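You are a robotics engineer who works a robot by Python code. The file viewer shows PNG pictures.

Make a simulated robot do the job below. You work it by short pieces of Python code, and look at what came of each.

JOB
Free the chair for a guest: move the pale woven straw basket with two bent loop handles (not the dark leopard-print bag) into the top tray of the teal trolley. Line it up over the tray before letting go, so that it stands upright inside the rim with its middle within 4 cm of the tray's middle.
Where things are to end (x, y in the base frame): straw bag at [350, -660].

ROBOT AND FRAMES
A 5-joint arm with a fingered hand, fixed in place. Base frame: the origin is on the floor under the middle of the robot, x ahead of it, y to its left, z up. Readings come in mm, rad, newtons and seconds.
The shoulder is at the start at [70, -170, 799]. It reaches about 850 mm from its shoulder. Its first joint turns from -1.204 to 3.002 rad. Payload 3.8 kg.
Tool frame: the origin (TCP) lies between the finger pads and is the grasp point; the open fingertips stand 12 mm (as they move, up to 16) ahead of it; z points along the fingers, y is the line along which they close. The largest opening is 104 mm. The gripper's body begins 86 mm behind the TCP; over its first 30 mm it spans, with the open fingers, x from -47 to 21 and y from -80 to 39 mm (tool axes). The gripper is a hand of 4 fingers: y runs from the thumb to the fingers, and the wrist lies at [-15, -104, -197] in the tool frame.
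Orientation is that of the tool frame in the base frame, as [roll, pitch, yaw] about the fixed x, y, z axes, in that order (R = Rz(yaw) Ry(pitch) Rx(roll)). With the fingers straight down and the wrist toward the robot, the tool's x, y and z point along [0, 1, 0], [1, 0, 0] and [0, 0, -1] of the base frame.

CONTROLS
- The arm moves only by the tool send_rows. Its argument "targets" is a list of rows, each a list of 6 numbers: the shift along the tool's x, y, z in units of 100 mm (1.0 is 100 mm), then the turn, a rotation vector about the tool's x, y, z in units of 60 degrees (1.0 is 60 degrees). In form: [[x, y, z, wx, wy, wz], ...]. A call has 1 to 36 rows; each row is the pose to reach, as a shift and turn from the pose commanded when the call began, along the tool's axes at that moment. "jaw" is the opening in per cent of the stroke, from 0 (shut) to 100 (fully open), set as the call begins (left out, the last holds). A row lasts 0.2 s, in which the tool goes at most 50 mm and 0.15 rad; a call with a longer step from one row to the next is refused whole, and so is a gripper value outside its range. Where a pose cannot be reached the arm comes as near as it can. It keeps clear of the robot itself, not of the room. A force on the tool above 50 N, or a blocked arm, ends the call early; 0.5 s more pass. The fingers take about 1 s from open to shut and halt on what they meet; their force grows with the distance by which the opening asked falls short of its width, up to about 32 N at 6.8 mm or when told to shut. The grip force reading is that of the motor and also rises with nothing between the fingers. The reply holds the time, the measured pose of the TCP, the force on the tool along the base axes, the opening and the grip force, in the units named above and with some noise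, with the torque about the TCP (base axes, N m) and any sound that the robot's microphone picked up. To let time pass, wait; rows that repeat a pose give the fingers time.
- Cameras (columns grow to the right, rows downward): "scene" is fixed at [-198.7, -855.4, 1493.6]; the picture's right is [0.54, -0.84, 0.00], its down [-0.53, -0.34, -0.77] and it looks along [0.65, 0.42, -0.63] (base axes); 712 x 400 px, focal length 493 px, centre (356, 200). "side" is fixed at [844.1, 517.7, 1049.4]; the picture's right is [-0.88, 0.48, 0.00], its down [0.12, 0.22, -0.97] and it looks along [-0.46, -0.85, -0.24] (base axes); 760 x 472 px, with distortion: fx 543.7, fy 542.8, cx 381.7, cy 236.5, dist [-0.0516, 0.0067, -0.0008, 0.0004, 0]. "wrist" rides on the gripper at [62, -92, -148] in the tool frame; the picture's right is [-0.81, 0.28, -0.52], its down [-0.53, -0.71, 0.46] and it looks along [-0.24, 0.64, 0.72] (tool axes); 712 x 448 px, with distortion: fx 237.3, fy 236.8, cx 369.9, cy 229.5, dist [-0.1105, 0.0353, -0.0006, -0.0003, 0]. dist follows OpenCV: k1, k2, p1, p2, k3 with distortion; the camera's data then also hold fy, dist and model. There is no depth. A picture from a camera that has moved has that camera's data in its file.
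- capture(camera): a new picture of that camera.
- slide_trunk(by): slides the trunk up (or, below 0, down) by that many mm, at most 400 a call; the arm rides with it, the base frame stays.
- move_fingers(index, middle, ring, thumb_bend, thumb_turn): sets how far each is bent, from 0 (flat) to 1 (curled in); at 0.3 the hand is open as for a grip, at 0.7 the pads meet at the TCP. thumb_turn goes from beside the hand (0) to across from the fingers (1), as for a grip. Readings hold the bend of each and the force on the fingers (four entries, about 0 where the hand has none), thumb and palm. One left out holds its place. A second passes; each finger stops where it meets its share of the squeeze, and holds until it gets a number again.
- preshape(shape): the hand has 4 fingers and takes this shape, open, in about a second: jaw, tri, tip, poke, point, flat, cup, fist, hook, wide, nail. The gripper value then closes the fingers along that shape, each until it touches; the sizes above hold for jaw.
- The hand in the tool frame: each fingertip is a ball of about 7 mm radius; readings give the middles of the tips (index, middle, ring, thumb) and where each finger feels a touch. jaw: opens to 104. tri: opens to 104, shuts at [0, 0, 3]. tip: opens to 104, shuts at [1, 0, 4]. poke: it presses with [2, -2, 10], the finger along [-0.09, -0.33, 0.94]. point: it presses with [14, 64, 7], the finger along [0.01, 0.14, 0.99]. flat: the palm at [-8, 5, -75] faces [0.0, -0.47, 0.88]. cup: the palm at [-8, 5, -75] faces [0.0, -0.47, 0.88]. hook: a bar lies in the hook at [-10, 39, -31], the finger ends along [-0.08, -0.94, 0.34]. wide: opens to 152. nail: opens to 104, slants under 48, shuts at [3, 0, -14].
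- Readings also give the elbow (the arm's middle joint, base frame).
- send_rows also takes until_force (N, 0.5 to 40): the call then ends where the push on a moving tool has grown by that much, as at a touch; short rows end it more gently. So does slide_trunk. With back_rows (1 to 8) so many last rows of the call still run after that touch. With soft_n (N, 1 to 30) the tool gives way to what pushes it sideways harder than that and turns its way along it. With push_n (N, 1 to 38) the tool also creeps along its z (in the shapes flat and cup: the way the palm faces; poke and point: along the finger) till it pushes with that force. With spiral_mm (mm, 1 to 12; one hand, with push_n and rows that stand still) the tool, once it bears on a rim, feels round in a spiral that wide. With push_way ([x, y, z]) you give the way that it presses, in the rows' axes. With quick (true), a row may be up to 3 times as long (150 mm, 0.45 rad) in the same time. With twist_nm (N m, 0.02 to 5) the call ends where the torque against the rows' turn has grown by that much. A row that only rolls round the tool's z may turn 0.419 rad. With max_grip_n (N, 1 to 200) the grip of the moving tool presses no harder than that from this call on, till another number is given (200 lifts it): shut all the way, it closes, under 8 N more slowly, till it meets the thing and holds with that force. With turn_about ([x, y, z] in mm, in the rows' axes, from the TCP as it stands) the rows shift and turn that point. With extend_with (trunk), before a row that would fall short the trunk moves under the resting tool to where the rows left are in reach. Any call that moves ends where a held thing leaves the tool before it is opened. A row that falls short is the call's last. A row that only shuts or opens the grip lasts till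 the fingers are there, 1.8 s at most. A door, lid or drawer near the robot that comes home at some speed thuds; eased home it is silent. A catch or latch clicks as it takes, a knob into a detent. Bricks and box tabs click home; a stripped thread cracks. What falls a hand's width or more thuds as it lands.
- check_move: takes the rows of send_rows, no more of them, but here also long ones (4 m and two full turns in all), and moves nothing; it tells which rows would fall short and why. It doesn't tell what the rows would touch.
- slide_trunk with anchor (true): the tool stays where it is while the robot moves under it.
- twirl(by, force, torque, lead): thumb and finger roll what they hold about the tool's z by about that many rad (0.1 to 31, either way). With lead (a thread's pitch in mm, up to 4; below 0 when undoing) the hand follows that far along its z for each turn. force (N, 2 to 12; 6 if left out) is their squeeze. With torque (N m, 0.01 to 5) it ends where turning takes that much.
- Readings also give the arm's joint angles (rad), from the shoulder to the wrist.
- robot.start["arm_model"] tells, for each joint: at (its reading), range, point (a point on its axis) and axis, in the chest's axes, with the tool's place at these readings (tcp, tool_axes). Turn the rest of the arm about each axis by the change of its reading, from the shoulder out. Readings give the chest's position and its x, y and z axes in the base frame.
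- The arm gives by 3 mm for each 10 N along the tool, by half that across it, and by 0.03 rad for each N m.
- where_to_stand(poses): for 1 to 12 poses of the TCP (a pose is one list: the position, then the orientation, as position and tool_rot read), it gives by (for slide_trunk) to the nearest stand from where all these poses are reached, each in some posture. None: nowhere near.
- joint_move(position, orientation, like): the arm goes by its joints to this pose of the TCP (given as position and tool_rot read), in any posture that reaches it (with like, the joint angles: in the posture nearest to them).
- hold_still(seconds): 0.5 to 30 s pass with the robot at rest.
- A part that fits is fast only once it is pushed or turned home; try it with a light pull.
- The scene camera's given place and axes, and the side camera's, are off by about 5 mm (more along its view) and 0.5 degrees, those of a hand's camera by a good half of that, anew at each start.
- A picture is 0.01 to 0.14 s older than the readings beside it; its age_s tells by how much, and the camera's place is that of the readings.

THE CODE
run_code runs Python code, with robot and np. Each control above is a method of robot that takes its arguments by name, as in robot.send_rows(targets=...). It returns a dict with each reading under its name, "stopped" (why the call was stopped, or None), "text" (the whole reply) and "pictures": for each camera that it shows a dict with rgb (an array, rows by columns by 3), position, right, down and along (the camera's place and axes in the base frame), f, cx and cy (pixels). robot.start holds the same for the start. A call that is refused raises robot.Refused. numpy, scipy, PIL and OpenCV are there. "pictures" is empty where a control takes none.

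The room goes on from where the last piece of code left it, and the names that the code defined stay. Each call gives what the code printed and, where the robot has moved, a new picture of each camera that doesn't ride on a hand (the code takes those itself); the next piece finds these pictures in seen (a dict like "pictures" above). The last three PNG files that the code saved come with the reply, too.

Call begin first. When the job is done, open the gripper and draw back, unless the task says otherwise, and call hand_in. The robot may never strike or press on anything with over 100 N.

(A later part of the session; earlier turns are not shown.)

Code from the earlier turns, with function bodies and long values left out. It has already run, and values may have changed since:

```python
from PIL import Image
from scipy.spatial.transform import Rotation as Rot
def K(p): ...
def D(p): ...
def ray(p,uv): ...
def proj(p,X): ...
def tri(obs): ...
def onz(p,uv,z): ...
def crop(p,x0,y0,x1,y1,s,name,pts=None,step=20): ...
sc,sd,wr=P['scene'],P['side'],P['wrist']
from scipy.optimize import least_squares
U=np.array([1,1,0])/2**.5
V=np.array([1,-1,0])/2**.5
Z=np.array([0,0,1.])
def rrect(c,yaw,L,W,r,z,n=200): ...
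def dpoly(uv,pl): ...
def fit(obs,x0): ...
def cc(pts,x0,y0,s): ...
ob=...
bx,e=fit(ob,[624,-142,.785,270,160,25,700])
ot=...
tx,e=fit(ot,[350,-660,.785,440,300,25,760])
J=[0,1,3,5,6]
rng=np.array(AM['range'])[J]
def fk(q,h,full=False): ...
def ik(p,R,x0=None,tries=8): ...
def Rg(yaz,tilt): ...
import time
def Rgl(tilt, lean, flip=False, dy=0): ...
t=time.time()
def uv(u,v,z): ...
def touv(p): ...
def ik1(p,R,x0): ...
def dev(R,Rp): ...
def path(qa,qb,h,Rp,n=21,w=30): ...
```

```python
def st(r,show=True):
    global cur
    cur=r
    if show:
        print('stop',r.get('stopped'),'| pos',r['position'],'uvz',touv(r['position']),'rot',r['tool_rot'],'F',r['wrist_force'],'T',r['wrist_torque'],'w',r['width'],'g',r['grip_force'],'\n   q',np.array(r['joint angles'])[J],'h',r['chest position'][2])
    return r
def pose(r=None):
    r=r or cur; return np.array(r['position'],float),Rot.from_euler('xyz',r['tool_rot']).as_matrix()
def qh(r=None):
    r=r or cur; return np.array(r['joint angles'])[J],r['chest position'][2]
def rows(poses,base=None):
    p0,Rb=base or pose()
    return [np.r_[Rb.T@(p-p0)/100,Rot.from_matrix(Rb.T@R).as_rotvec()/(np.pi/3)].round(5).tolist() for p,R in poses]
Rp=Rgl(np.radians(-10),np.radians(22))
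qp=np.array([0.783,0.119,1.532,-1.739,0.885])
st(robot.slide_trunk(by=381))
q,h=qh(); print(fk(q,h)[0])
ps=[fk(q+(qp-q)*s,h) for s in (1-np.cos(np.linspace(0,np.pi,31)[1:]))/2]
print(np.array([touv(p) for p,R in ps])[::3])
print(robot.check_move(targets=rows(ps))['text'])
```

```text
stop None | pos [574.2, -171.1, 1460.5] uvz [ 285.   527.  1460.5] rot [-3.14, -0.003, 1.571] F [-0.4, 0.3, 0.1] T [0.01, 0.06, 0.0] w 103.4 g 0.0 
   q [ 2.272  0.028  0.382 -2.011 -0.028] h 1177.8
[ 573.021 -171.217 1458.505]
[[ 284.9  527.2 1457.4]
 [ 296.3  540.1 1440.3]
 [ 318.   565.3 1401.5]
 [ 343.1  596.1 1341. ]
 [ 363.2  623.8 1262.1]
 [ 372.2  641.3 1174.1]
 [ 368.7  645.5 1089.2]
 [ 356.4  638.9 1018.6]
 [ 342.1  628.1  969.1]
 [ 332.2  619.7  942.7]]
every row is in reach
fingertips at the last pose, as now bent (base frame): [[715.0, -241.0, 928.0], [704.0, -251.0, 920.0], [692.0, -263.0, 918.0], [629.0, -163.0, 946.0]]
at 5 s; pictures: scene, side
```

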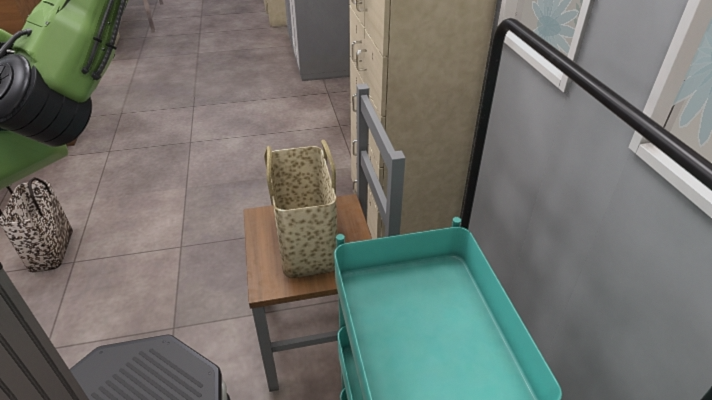

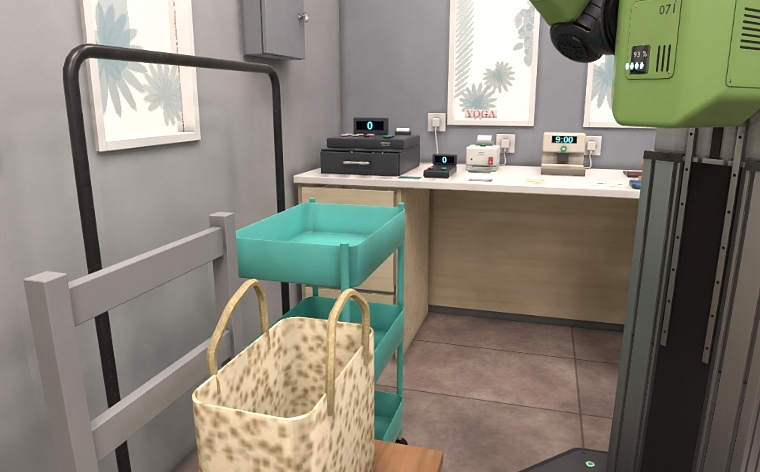

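```python
st(robot.send_rows(targets=rows(ps)+rows(ps[-1:])*2))
print(dev(pose()[1],Rp))
def cap(c): 
    r=robot.capture(camera=c); st(r,False); return r['pictures'][c]
def save(p,name,s=2):
    im=Image.fromarray(p['rgb']); im.resize((im.width*s,im.height*s),Image.LANCZOS).save(name)
w1=cap('wrist');save(w1,'w.png')
```

```text
stop None | pos [669.7, -205.2, 938.5] uvz [328.5 618.6 938.5] rot [-2.956, -0.378, 0.715] F [-0.3, 0.3, 0.1] T [0.0, -0.01, 0.0] w 103.4 g 0.1 
   q [ 0.78   0.122  1.532 -1.735  0.885] h 1177.9
(np.float64(0.1), np.float64(-0.1))
at 12 s; pictures: scene, side, w.png
```

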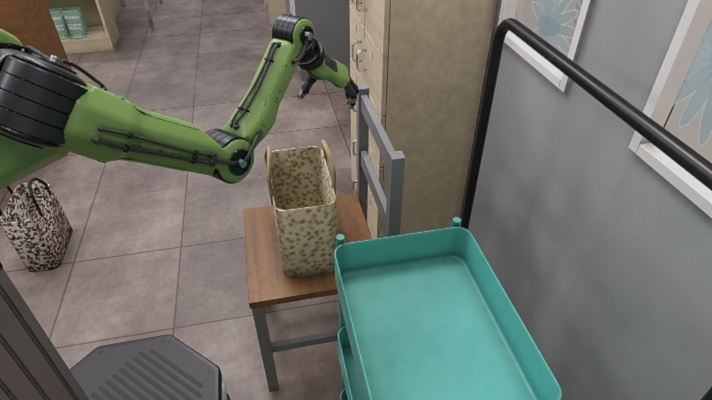

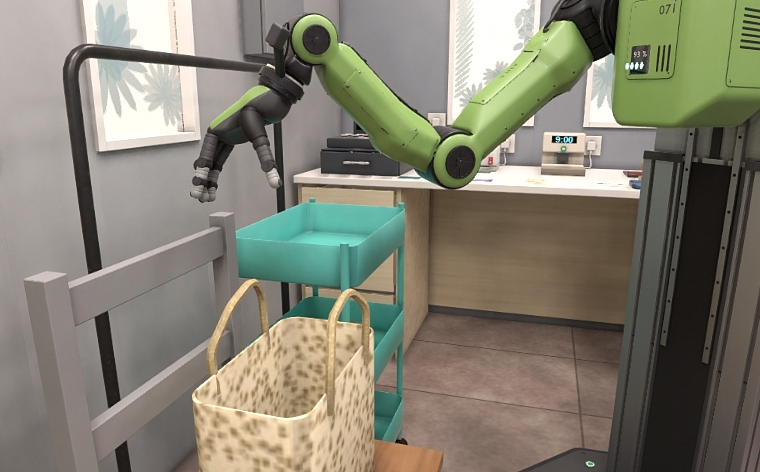

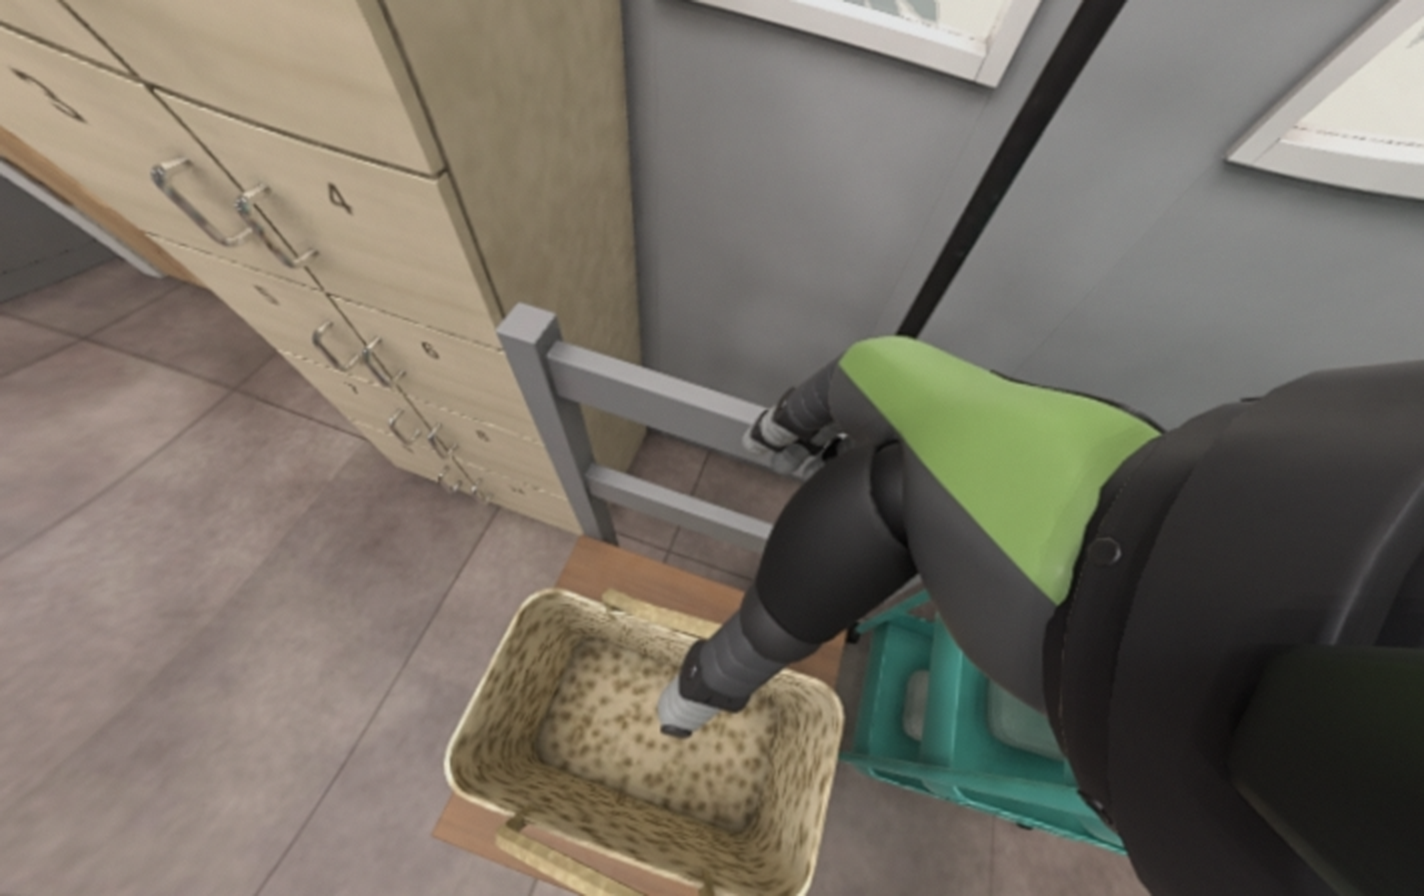

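```python
st(robot.send_rows(targets=[[0]*6]*3,jaw=65))
st(robot.slide_trunk(by=-85,until_force=5))
w2=cap('wrist');s2=cap('side');c2=cap('scene')
def tips(r=None):
    r=r or cur;p,R=pose(r);return np.array(r['fingertips'])@R.T+p
print([touv(t) for t in tips()])
crop(w2,200,180,480,420,4,'a.png',pts=tips())
crop(s2,160,170,330,400,5,'b.png',pts=tips())
crop(c2,270,70,390,210,7,'c.png',pts=tips())
```

```text
stop None | pos [669.7, -205.4, 938.4] uvz [328.3 618.8 938.4] rot [-2.958, -0.379, 0.718] F [0.1, -0.2, -0.4] T [0.02, 0.01, -0.01] w 67.8 g 0.2 
   q [ 0.782  0.122  1.532 -1.735  0.885] h 1177.9
stop None | pos [670.8, -205.3, 854.7] uvz [329.2 619.5 854.7] rot [-2.959, -0.377, 0.715] F [-1.1, -0.3, 0.6] T [0.01, -0.04, -0.01] w 67.9 g 0.0 
   q [ 0.78   0.122  1.532 -1.733  0.885] h 1095.6
Traceback (most recent call last):
  File "code10", line 7, in <module>
    print([touv(t) for t in tips()])
                            ~~~~^^
  File "code10", line 6, in tips
    r=r or cur;p,R=pose(r);return np.array(r['fingertips'])@R.T+p
                   ~~~~^^^
  File "code8", line 9, in pose
    r=r or cur; return np.array(r['position'],float),Rot.from_euler('xyz',r['tool_rot']).as_matrix()
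                                ~^^^^^^^^^^^^
KeyError: 'position'
at 19 s; pictures: scene, side
```

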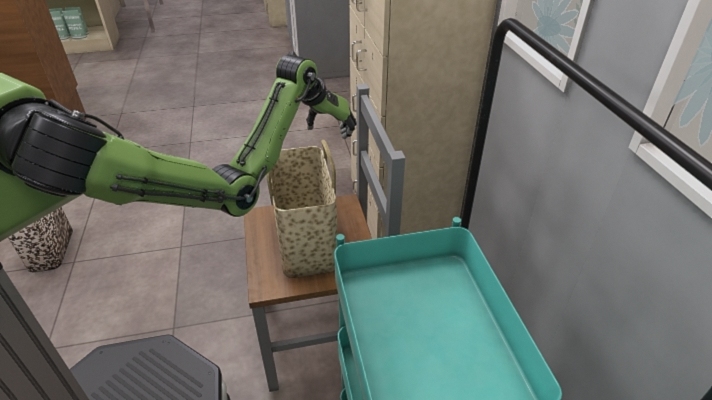

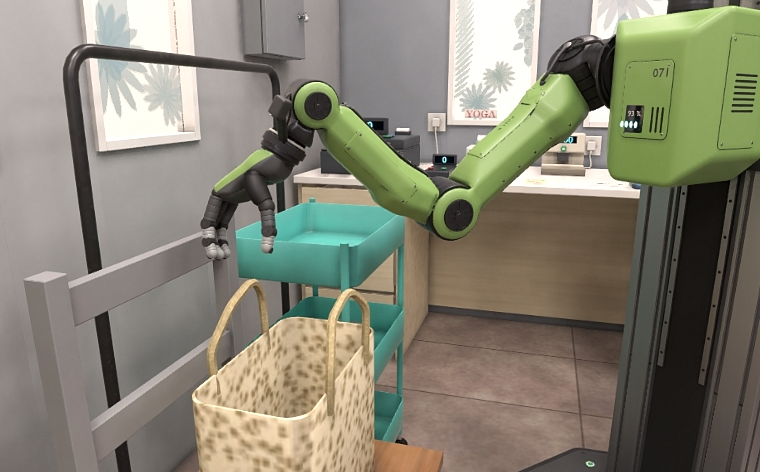

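```python
def cap(c): return robot.capture(camera=c)['pictures'][c]
st(robot.hold_still(seconds=1))
print([touv(t) for t in tips()])
crop(w2,200,180,480,420,4,'a.png',pts=tips())
crop(s2,160,170,330,400,5,'b.png',pts=tips())
crop(c2,270,70,390,210,7,'c.png',pts=tips())
```

```text
stop None | pos [670.6, -205.2, 854.5] uvz [329.1 619.3 854.5] rot [-2.958, -0.379, 0.717] F [-0.3, -0.2, 0.1] T [0.0, 0.02, -0.02] w 67.9 g 0.0 
   q [ 0.778  0.122  1.532 -1.733  0.885] h 1095.7
[array([335.9, 658.5, 846.7]), array([321. , 657.9, 839.6]), array([303.8, 657.8, 837.8]), array([330.3, 577.1, 858.9])]
at 20 s; pictures: scene, side, a.png, b.png, c.png
```

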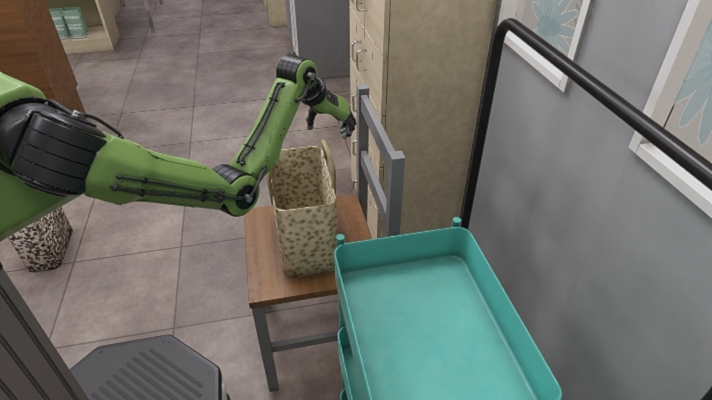

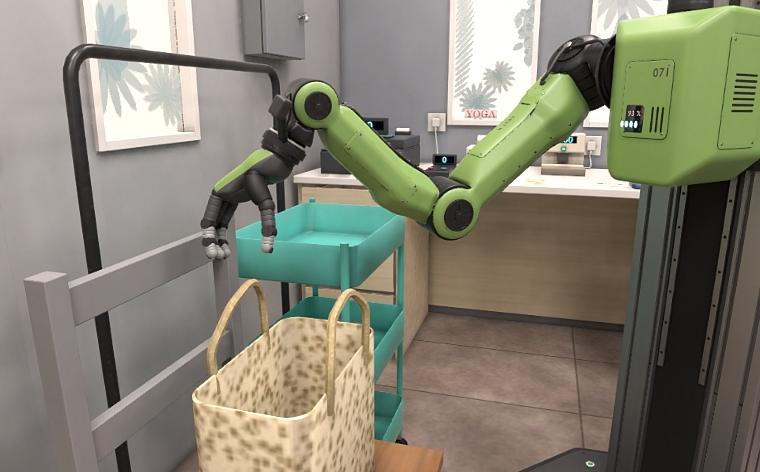

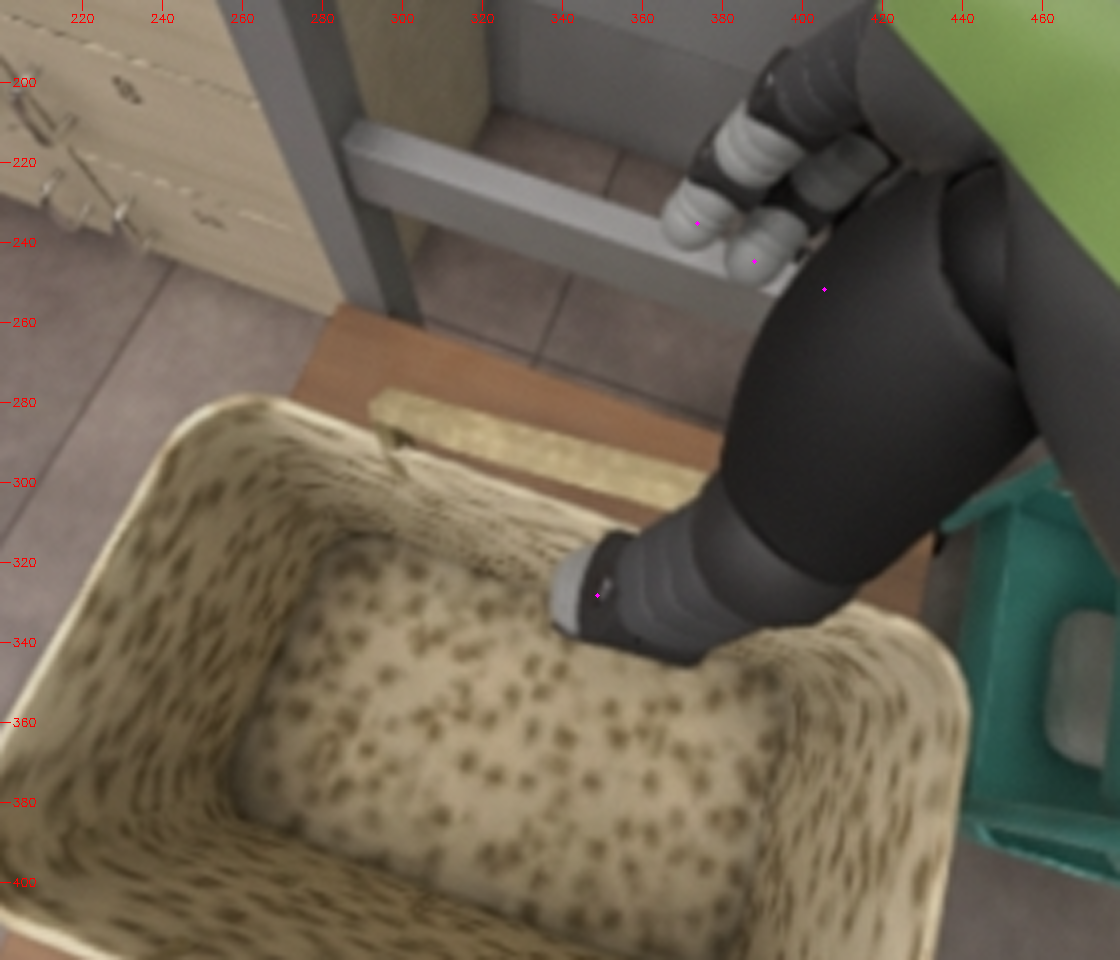

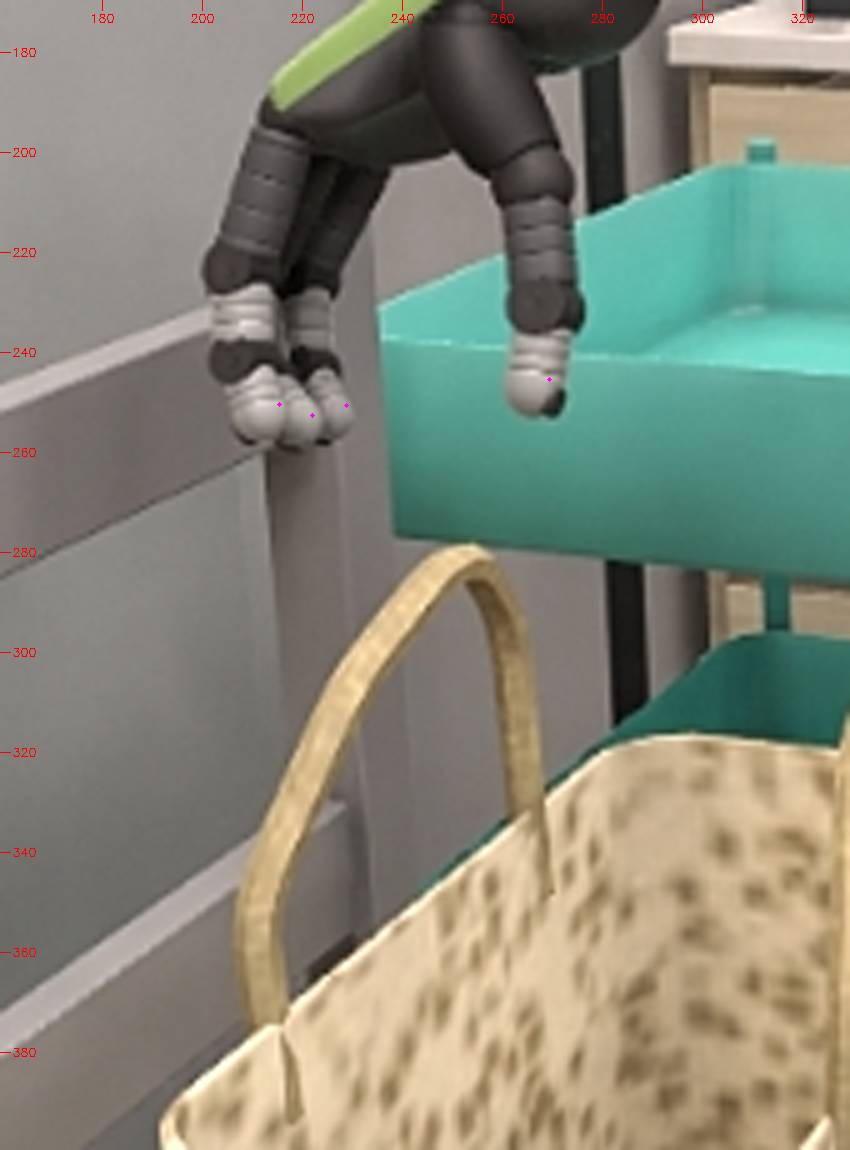

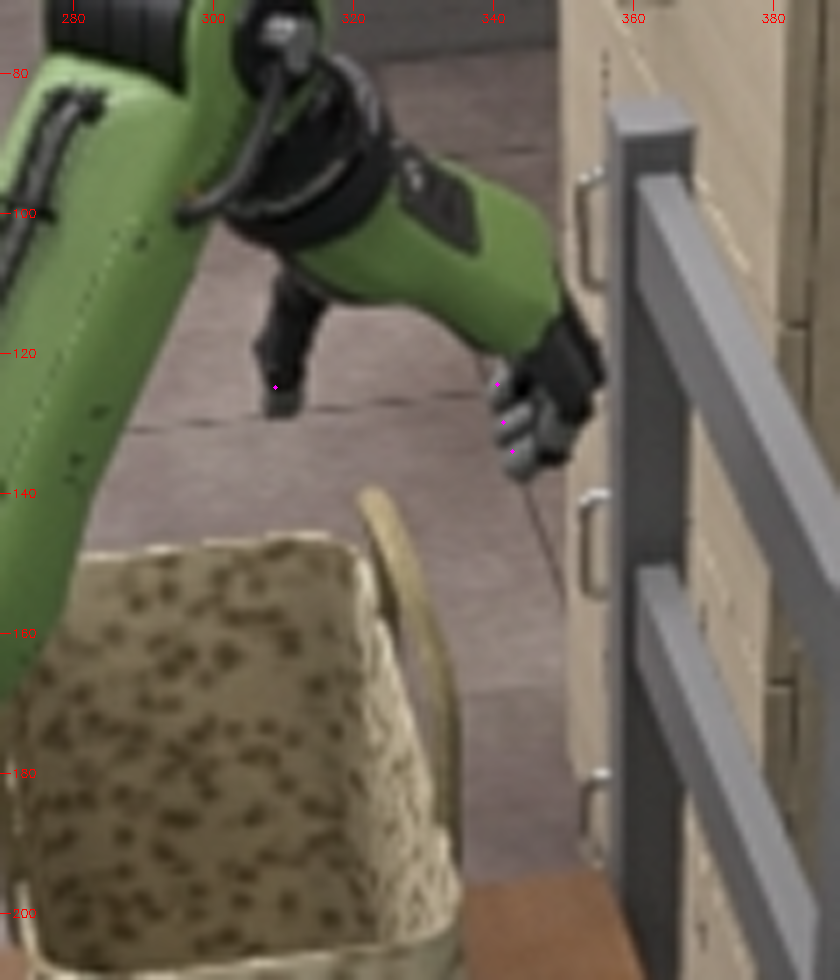

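```python
def fix(p):
    p=dict(p)
    if p['f']>500: p['cx']-=3.3;p['cy']+=1.1
    elif p['f']>400: p['cx']+=1.2;p['cy']+=1.0
    return p
def hit(p,px,v):
    o,d=ray(p,px);return o+d*(v-o@V)/(d@V)
wl=np.array(cc([(380,405),(440,422),(520,445),(600,467),(690,492)],200,180,4))
scl=np.array(cc([(372,495),(392,540),(415,600),(440,670),(450,730),(447,820)],270,70,7))
for px in cc([(258,905),(285,830),(310,770),(345,690),(400,620),(440,572),(470,560),(495,590),(515,660),(525,790)],160,170,5):
    vs=np.arange(600,645,.25);X=np.array([hit(fix(s2),px,v) for v in vs])
    d1=dpoly(proj(w2,X),wl);d2=dpoly(proj(fix(c2),X),scl)
    print(touv(X[d1.argmin()]),round(d1.min(),1),touv(X[d2.argmin()]),round(d2.min(),1))
ob2=[(fix(ob[0][0]),ob[0][1]),(fix(ob[1][0]),ob[1][1]),ob[2],(w2,cc([(20,735),(100,570),(185,430),(250,398),(330,415),(560,505),(900,615),(965,700),(950,850),(40,935)],200,180,4))]
bx,e=fit(ob2,bx);print(bx,e,touv([bx[0],bx[1],bx[6]]))
tx,e=fit([(fix(p),x) for p,x in ot],tx);print(tx,e,touv([tx[0],tx[1],tx[6]]))
ob3=[(w2,cc([(235,760),(275,660),(330,545),(370,535),(550,590),(770,665),(790,710),(770,850),(270,825),(450,890)],200,180,4))]
f=lambda x:dpoly(np.array(ob3[0][1]),proj(w2,rrect(x[:2],bx[2],x[2],x[3],20,455,400)))
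print(least_squares(f,[624,-142,250,140]).x)
```

```text
[407.4 623.5 734.7] 0.0 [402.1 627.2 731.7] 0.0
[397.7 620.  752.2] 0.0 [394.1 622.5 750.3] 0.0
[388.3 617.2 765.6] 0.1 [386.8 618.3 764.9] 0.0
[374.1 614.  783.2] 0.0 [375.7 613.  783.9] 0.0
[345.2 613.8 792.9] 0.1 [348.8 611.5 794.4] 0.0
[323.1 613.5 799.5] 0.0 [327.7 610.8 801.3] 0.0
[314.9 608.5 800.9] 5.9 [307.6 612.8 798.1] 0.0
[310.2 603.8 790.8] 14.2 [285.3 618.  781. ] 0.0
[305.1 601.5 768. ] 21.5 [267.9 622.5 752. ] 0.0
[298.  604.8 723.9] 25.8 [269.1 621.  709.8] 0.1
[ 622.93 -140.97    0.79  275.79  158.07   27.65  704.07] 0.516176460037573 [340.8 540.2 704.1]
[ 350.87 -664.67    0.78  423.1   296.28   27.73  770.47] 0.23196578118926073 [-221.9  718.1  770.5]
[ 624.245 -142.48   278.738  153.134]
at 20 s; pictures: none, as the robot has not moved
```

```python
def ik5(p,R,h,x0,w=(100,100,100)):
    def f(q):
        a,B=fk(q,h);return np.r_[(a-p)*3,np.array(w)*Rot.from_matrix(B@R.T).as_rotvec(),3*(q-x0)]
    return least_squares(f,np.clip(x0,rng[:,0]+.011,rng[:,1]-.011),bounds=(rng[:,0]+.01,rng[:,1]-.01)).x
def goq(qs,**kw):
    q,h=qh(); base=fk(q,h)
    return st(robot.send_rows(targets=rows([fk(x,h) for x in qs],base),**kw))
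def line(dp,n,R=None,w=(100,100,100)):
    q,h=qh();p0,R0_=fk(q,h);R=R0_ if R is None else R;out=[]
    for s in np.linspace(0,1,n+1)[1:]:
        q=ik5(p0+dp*s,R,h,q,w);out.append(q)
    return out
qs=line(uv(3,-6,0),3);print(qs[-1],dev(fk(qs[-1],0)[1],Rp))
goq(qs+qs[-1:])
st(robot.slide_trunk(by=796-cur['position'][2],until_force=4))
st(robot.hold_still(seconds=.5))
print([touv(t) for t in tips()])
w3=cap('wrist');s3=fix(cap('side'));c3=fix(cap('scene'))
crop(w3,260,180,480,380,4,'a.png',pts=tips())
crop(s3,180,220,310,360,7,'b.png',pts=tips())
crop(c3,280,100,380,210,7,'c.png',pts=tips())
```

```text
[ 0.772  0.112  1.545 -1.74   0.888] (np.float64(0.3), np.float64(0.2))
stop None | pos [667.8, -198.1, 851.6] uvz [332.1 612.3 851.6] rot [-2.951, -0.385, 0.719] F [-0.1, -0.2, 0.3] T [0.0, 0.0, -0.04] w 67.9 g 0.0 
   q [ 0.771  0.112  1.545 -1.737  0.888] h 1095.7
stop None | pos [668.7, -198.4, 796.2] uvz [332.6 613.1 796.2] rot [-2.951, -0.385, 0.719] F [0.0, -0.7, -0.6] T [0.05, 0.03, -0.04] w 67.9 g 0.1 
   q [ 0.768  0.112  1.545 -1.735  0.888] h 1041.2
stop None | pos [668.7, -198.5, 796.2] uvz [332.5 613.2 796.2] rot [-2.951, -0.385, 0.719] F [-0.6, -0.1, 0.0] T [-0.03, 0.0, 0.03] w 67.9 g 0.0 
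   q [ 0.77   0.112  1.545 -1.735  0.888] h 1041.2
[array([339.5, 652.4, 788.2]), array([324.6, 651.8, 781. ]), array([307.5, 651.7, 779.1]), array([333.5, 571.1, 800.8])]
at 26 s; pictures: scene, side, a.png, b.png, c.png
```

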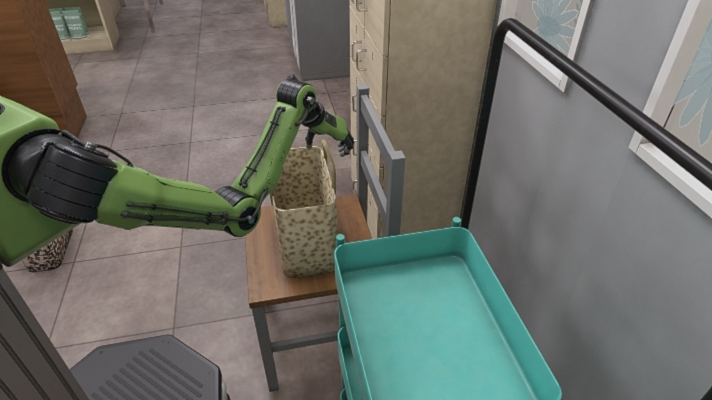

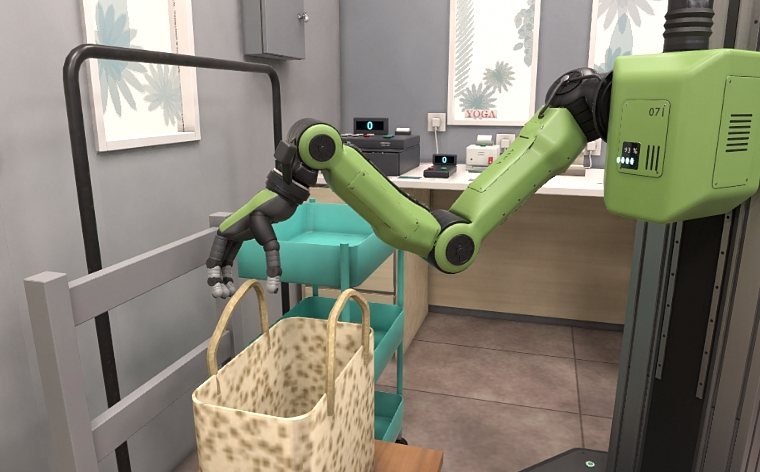

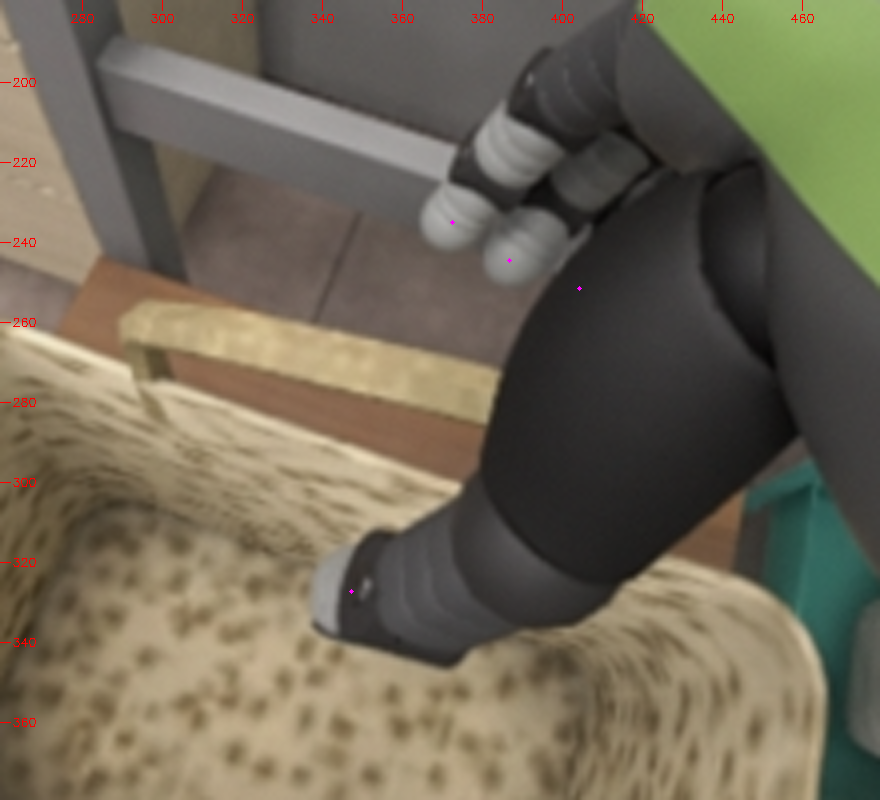

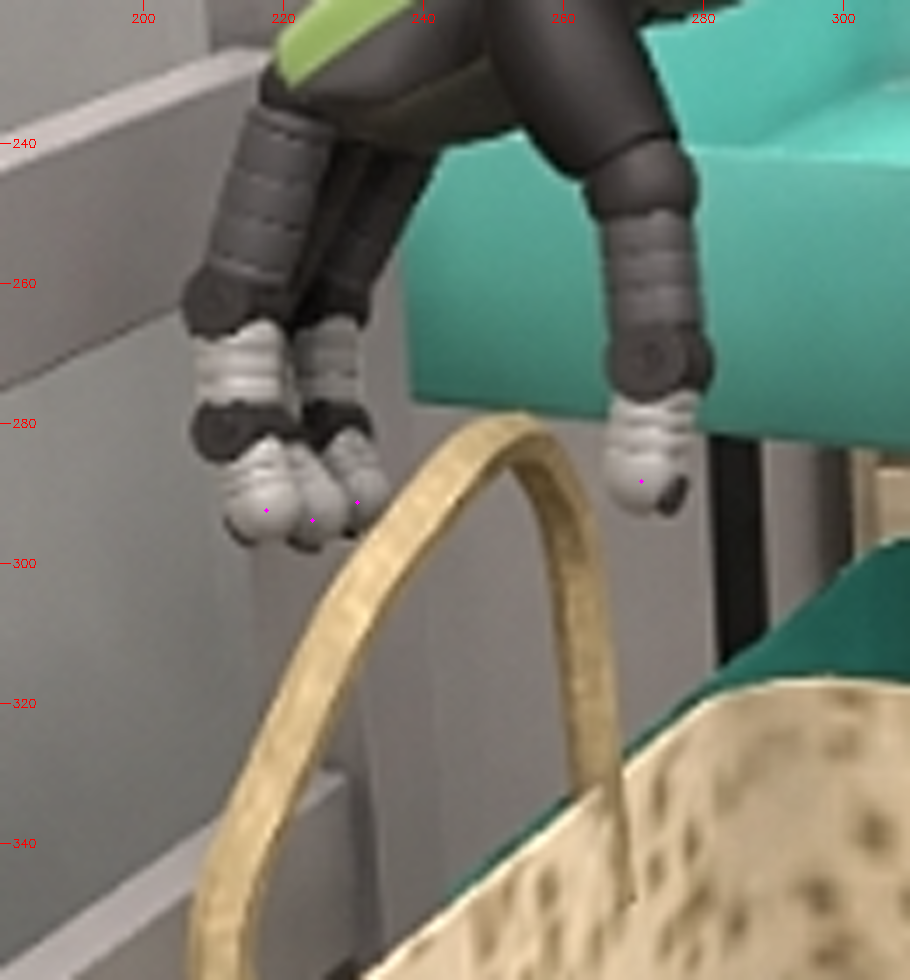

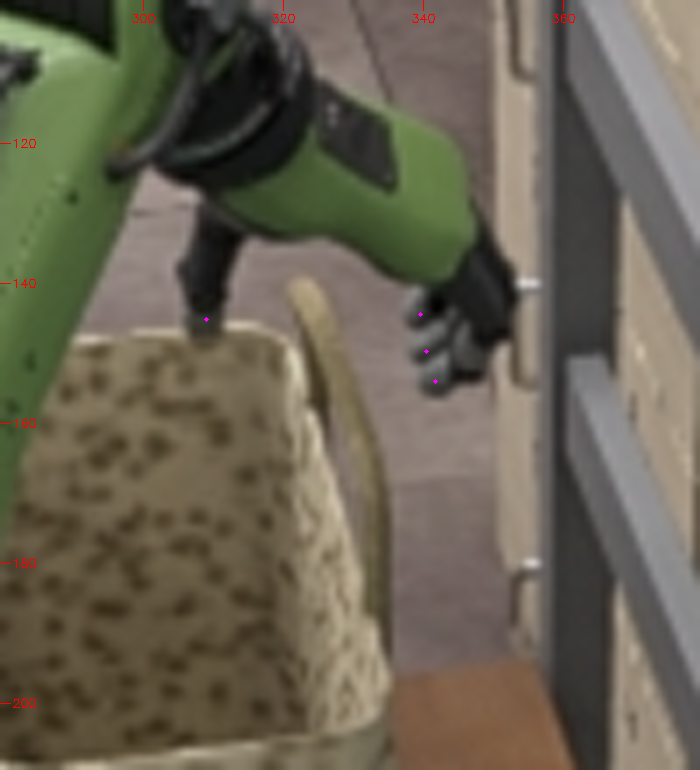

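```python
st(robot.send_rows(targets=[[0]*6]*3,jaw=25))
print([touv(t) for t in tips()],cur['finger forces'])
st(robot.send_rows(targets=[[0]*6]*6,jaw=0))
print(cur['text'])
print([touv(t) for t in tips()])
w3=cap('wrist');s3=fix(cap('side'));c3=fix(cap('scene'))
crop(w3,260,180,480,380,4,'a.png',pts=tips())
crop(s3,180,220,310,360,7,'b.png',pts=tips())
```

```text
stop None | pos [668.7, -198.5, 796.2] uvz [332.5 613.2 796.2] rot [-2.951, -0.385, 0.719] F [0.7, -0.9, 0.4] T [-0.02, -0.02, 0.01] w 25.3 g 0.1 
   q [ 0.768  0.112  1.545 -1.735  0.888] h 1041.2
[array([339.4, 632.5, 791.4]), array([324. , 632.3, 784.8]), array([307.7, 632.1, 782.3]), array([333.6, 592.5, 797.2])] [0.0, 0.0, 0.1, 0.0, 0.0, 0.0]
stop None | pos [669.2, -198.5, 795.9] uvz [332.8 613.6 795.9] rot [-2.952, -0.386, 0.719] F [0.4, 0.5, 0.0] T [0.02, -0.05, 0.0] w 2.9 g 22.3 
   q [ 0.766  0.112  1.546 -1.731  0.888] h 1041.2
time_s: 29.6
position: [669.2, -198.5, 795.9]
tool_rot: [-2.952, -0.386, 0.719]
wrist_force: [0.4, 0.5, 0.0]
mean force: [0.16, -0.19, 0.07]
wrist_torque: [0.02, -0.05, 0.0]
width: 2.9
grip_force: 22.3
shape: jaw
bend: [0.7, 0.72, 0.71, 0.66, 1.0]
finger forces: [12.5, 2.1, 1.4, 0.0, 17.1, 0.0]
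fingertips: [[2.5, 8.4, 4.0], [-11.3, 3.4, 2.3], [-26.6, 5.6, 0.0], [-1.3, -10.3, 1.9]]
touch: [[5.1, 4.7, 3.4], [-8.3, 1.1, -3.2], [-28.0, 5.0, -7.4], [0.2, -6.2, 0.1]]
joint angles: [0.766, 0.112, 0.0, 1.546, 0.0, -1.731, 0.888]
elbow: [325.9, -205.6, 817.7]
joints allow a turn about the tool's z of: [0.0, 0.0]
trunk travel left (down, up): [-491.0, 449.0]
chest position: [0.6, -0.5, 1041.2]
chest axes: [[1.0, 0.0, -0.0004], [0.0, 1.0, 0.0002], [0.0004, -0.0002, 1.0]]
[array([336.7, 621.3, 791.7]), array([323.3, 615.8, 789. ]), array([308.3, 617.4, 784.9]), array([332.3, 603. , 795.5])]
at 30 s; pictures: scene, side, a.png, b.png
```

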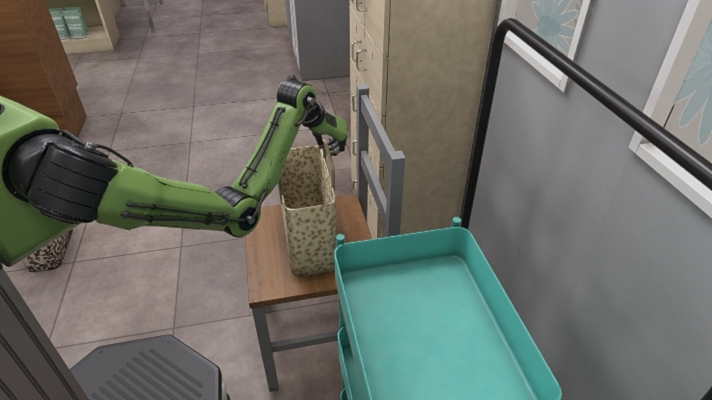

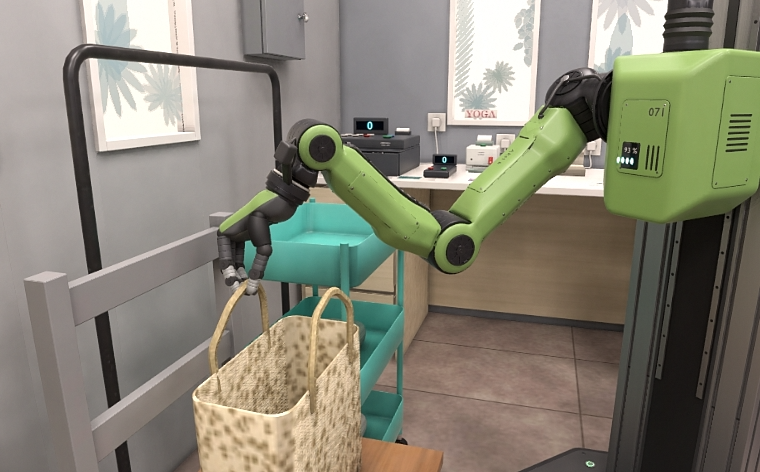

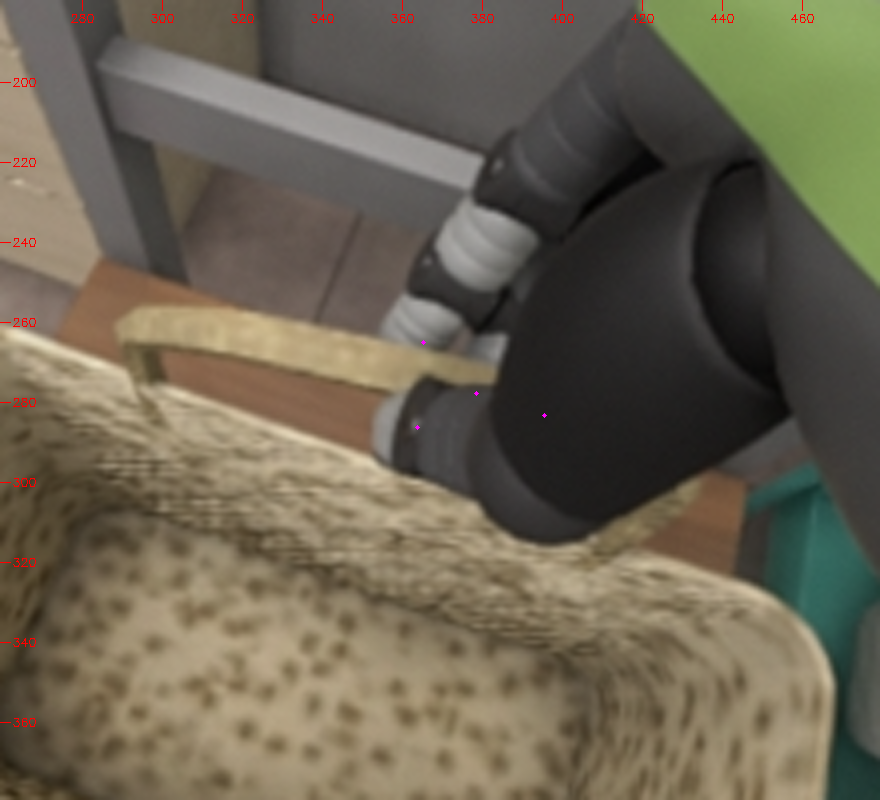

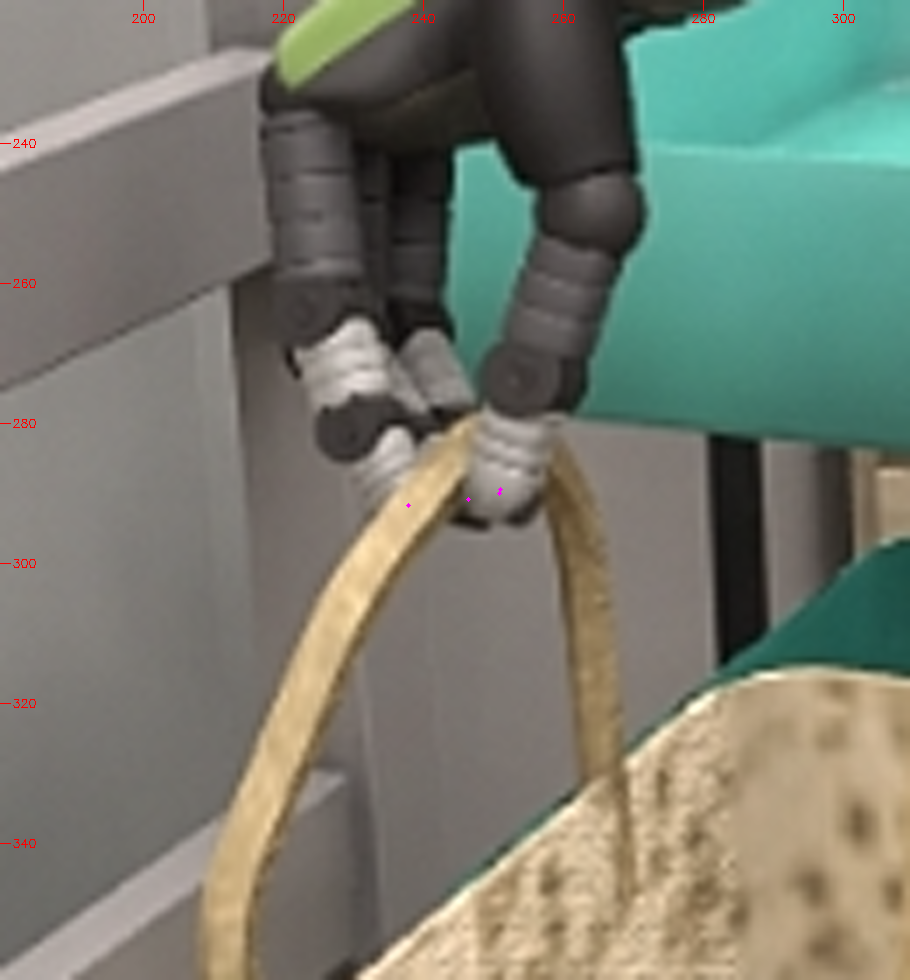

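```python
def brief():
    print('   mean',cur.get('mean force'),'ff',cur['finger forces'],'touch',cur.get('touch'),'bend',cur['bend'])
crop(s3,160,200,420,472,4,'a.png')
st(robot.slide_trunk(by=12));st(robot.hold_still(seconds=1.5));brief()
s4=fix(cap('side'));c4=fix(cap('scene'))
crop(s4,160,200,420,472,4,'b.png');crop(c4,230,100,390,320,4,'c.png')
```

```text
stop None | pos [669.2, -199.2, 807.4] uvz [332.3 614.1 807.4] rot [-2.952, -0.385, 0.719] F [-0.3, -0.1, -3.7] T [-0.05, -0.09, -0.01] w 1.0 g 31.8 
   q [ 0.771  0.113  1.545 -1.737  0.887] h 1051.3
stop None | pos [668.9, -199.5, 808.9] uvz [331.9 614.1 808.9] rot [-2.951, -0.383, 0.721] F [-0.7, 0.1, -4.7] T [-0.01, -0.06, 0.05] w 1.3 g 32.1 
   q [ 0.773  0.112  1.546 -1.738  0.887] h 1051.3
   mean [0.28, -0.34, -1.74] ff [18.3, 0.0, 4.0, 0.1, 28.1, 0.0] touch [[7.1, 3.2, 0.2], None, [-30.0, 11.1, -9.8], [-0.6, -4.2, -2.0]] bend [0.7, 0.72, 0.71, 0.68, 1.0]
at 32 s; pictures: scene, side, a.png, b.png, c.png
```

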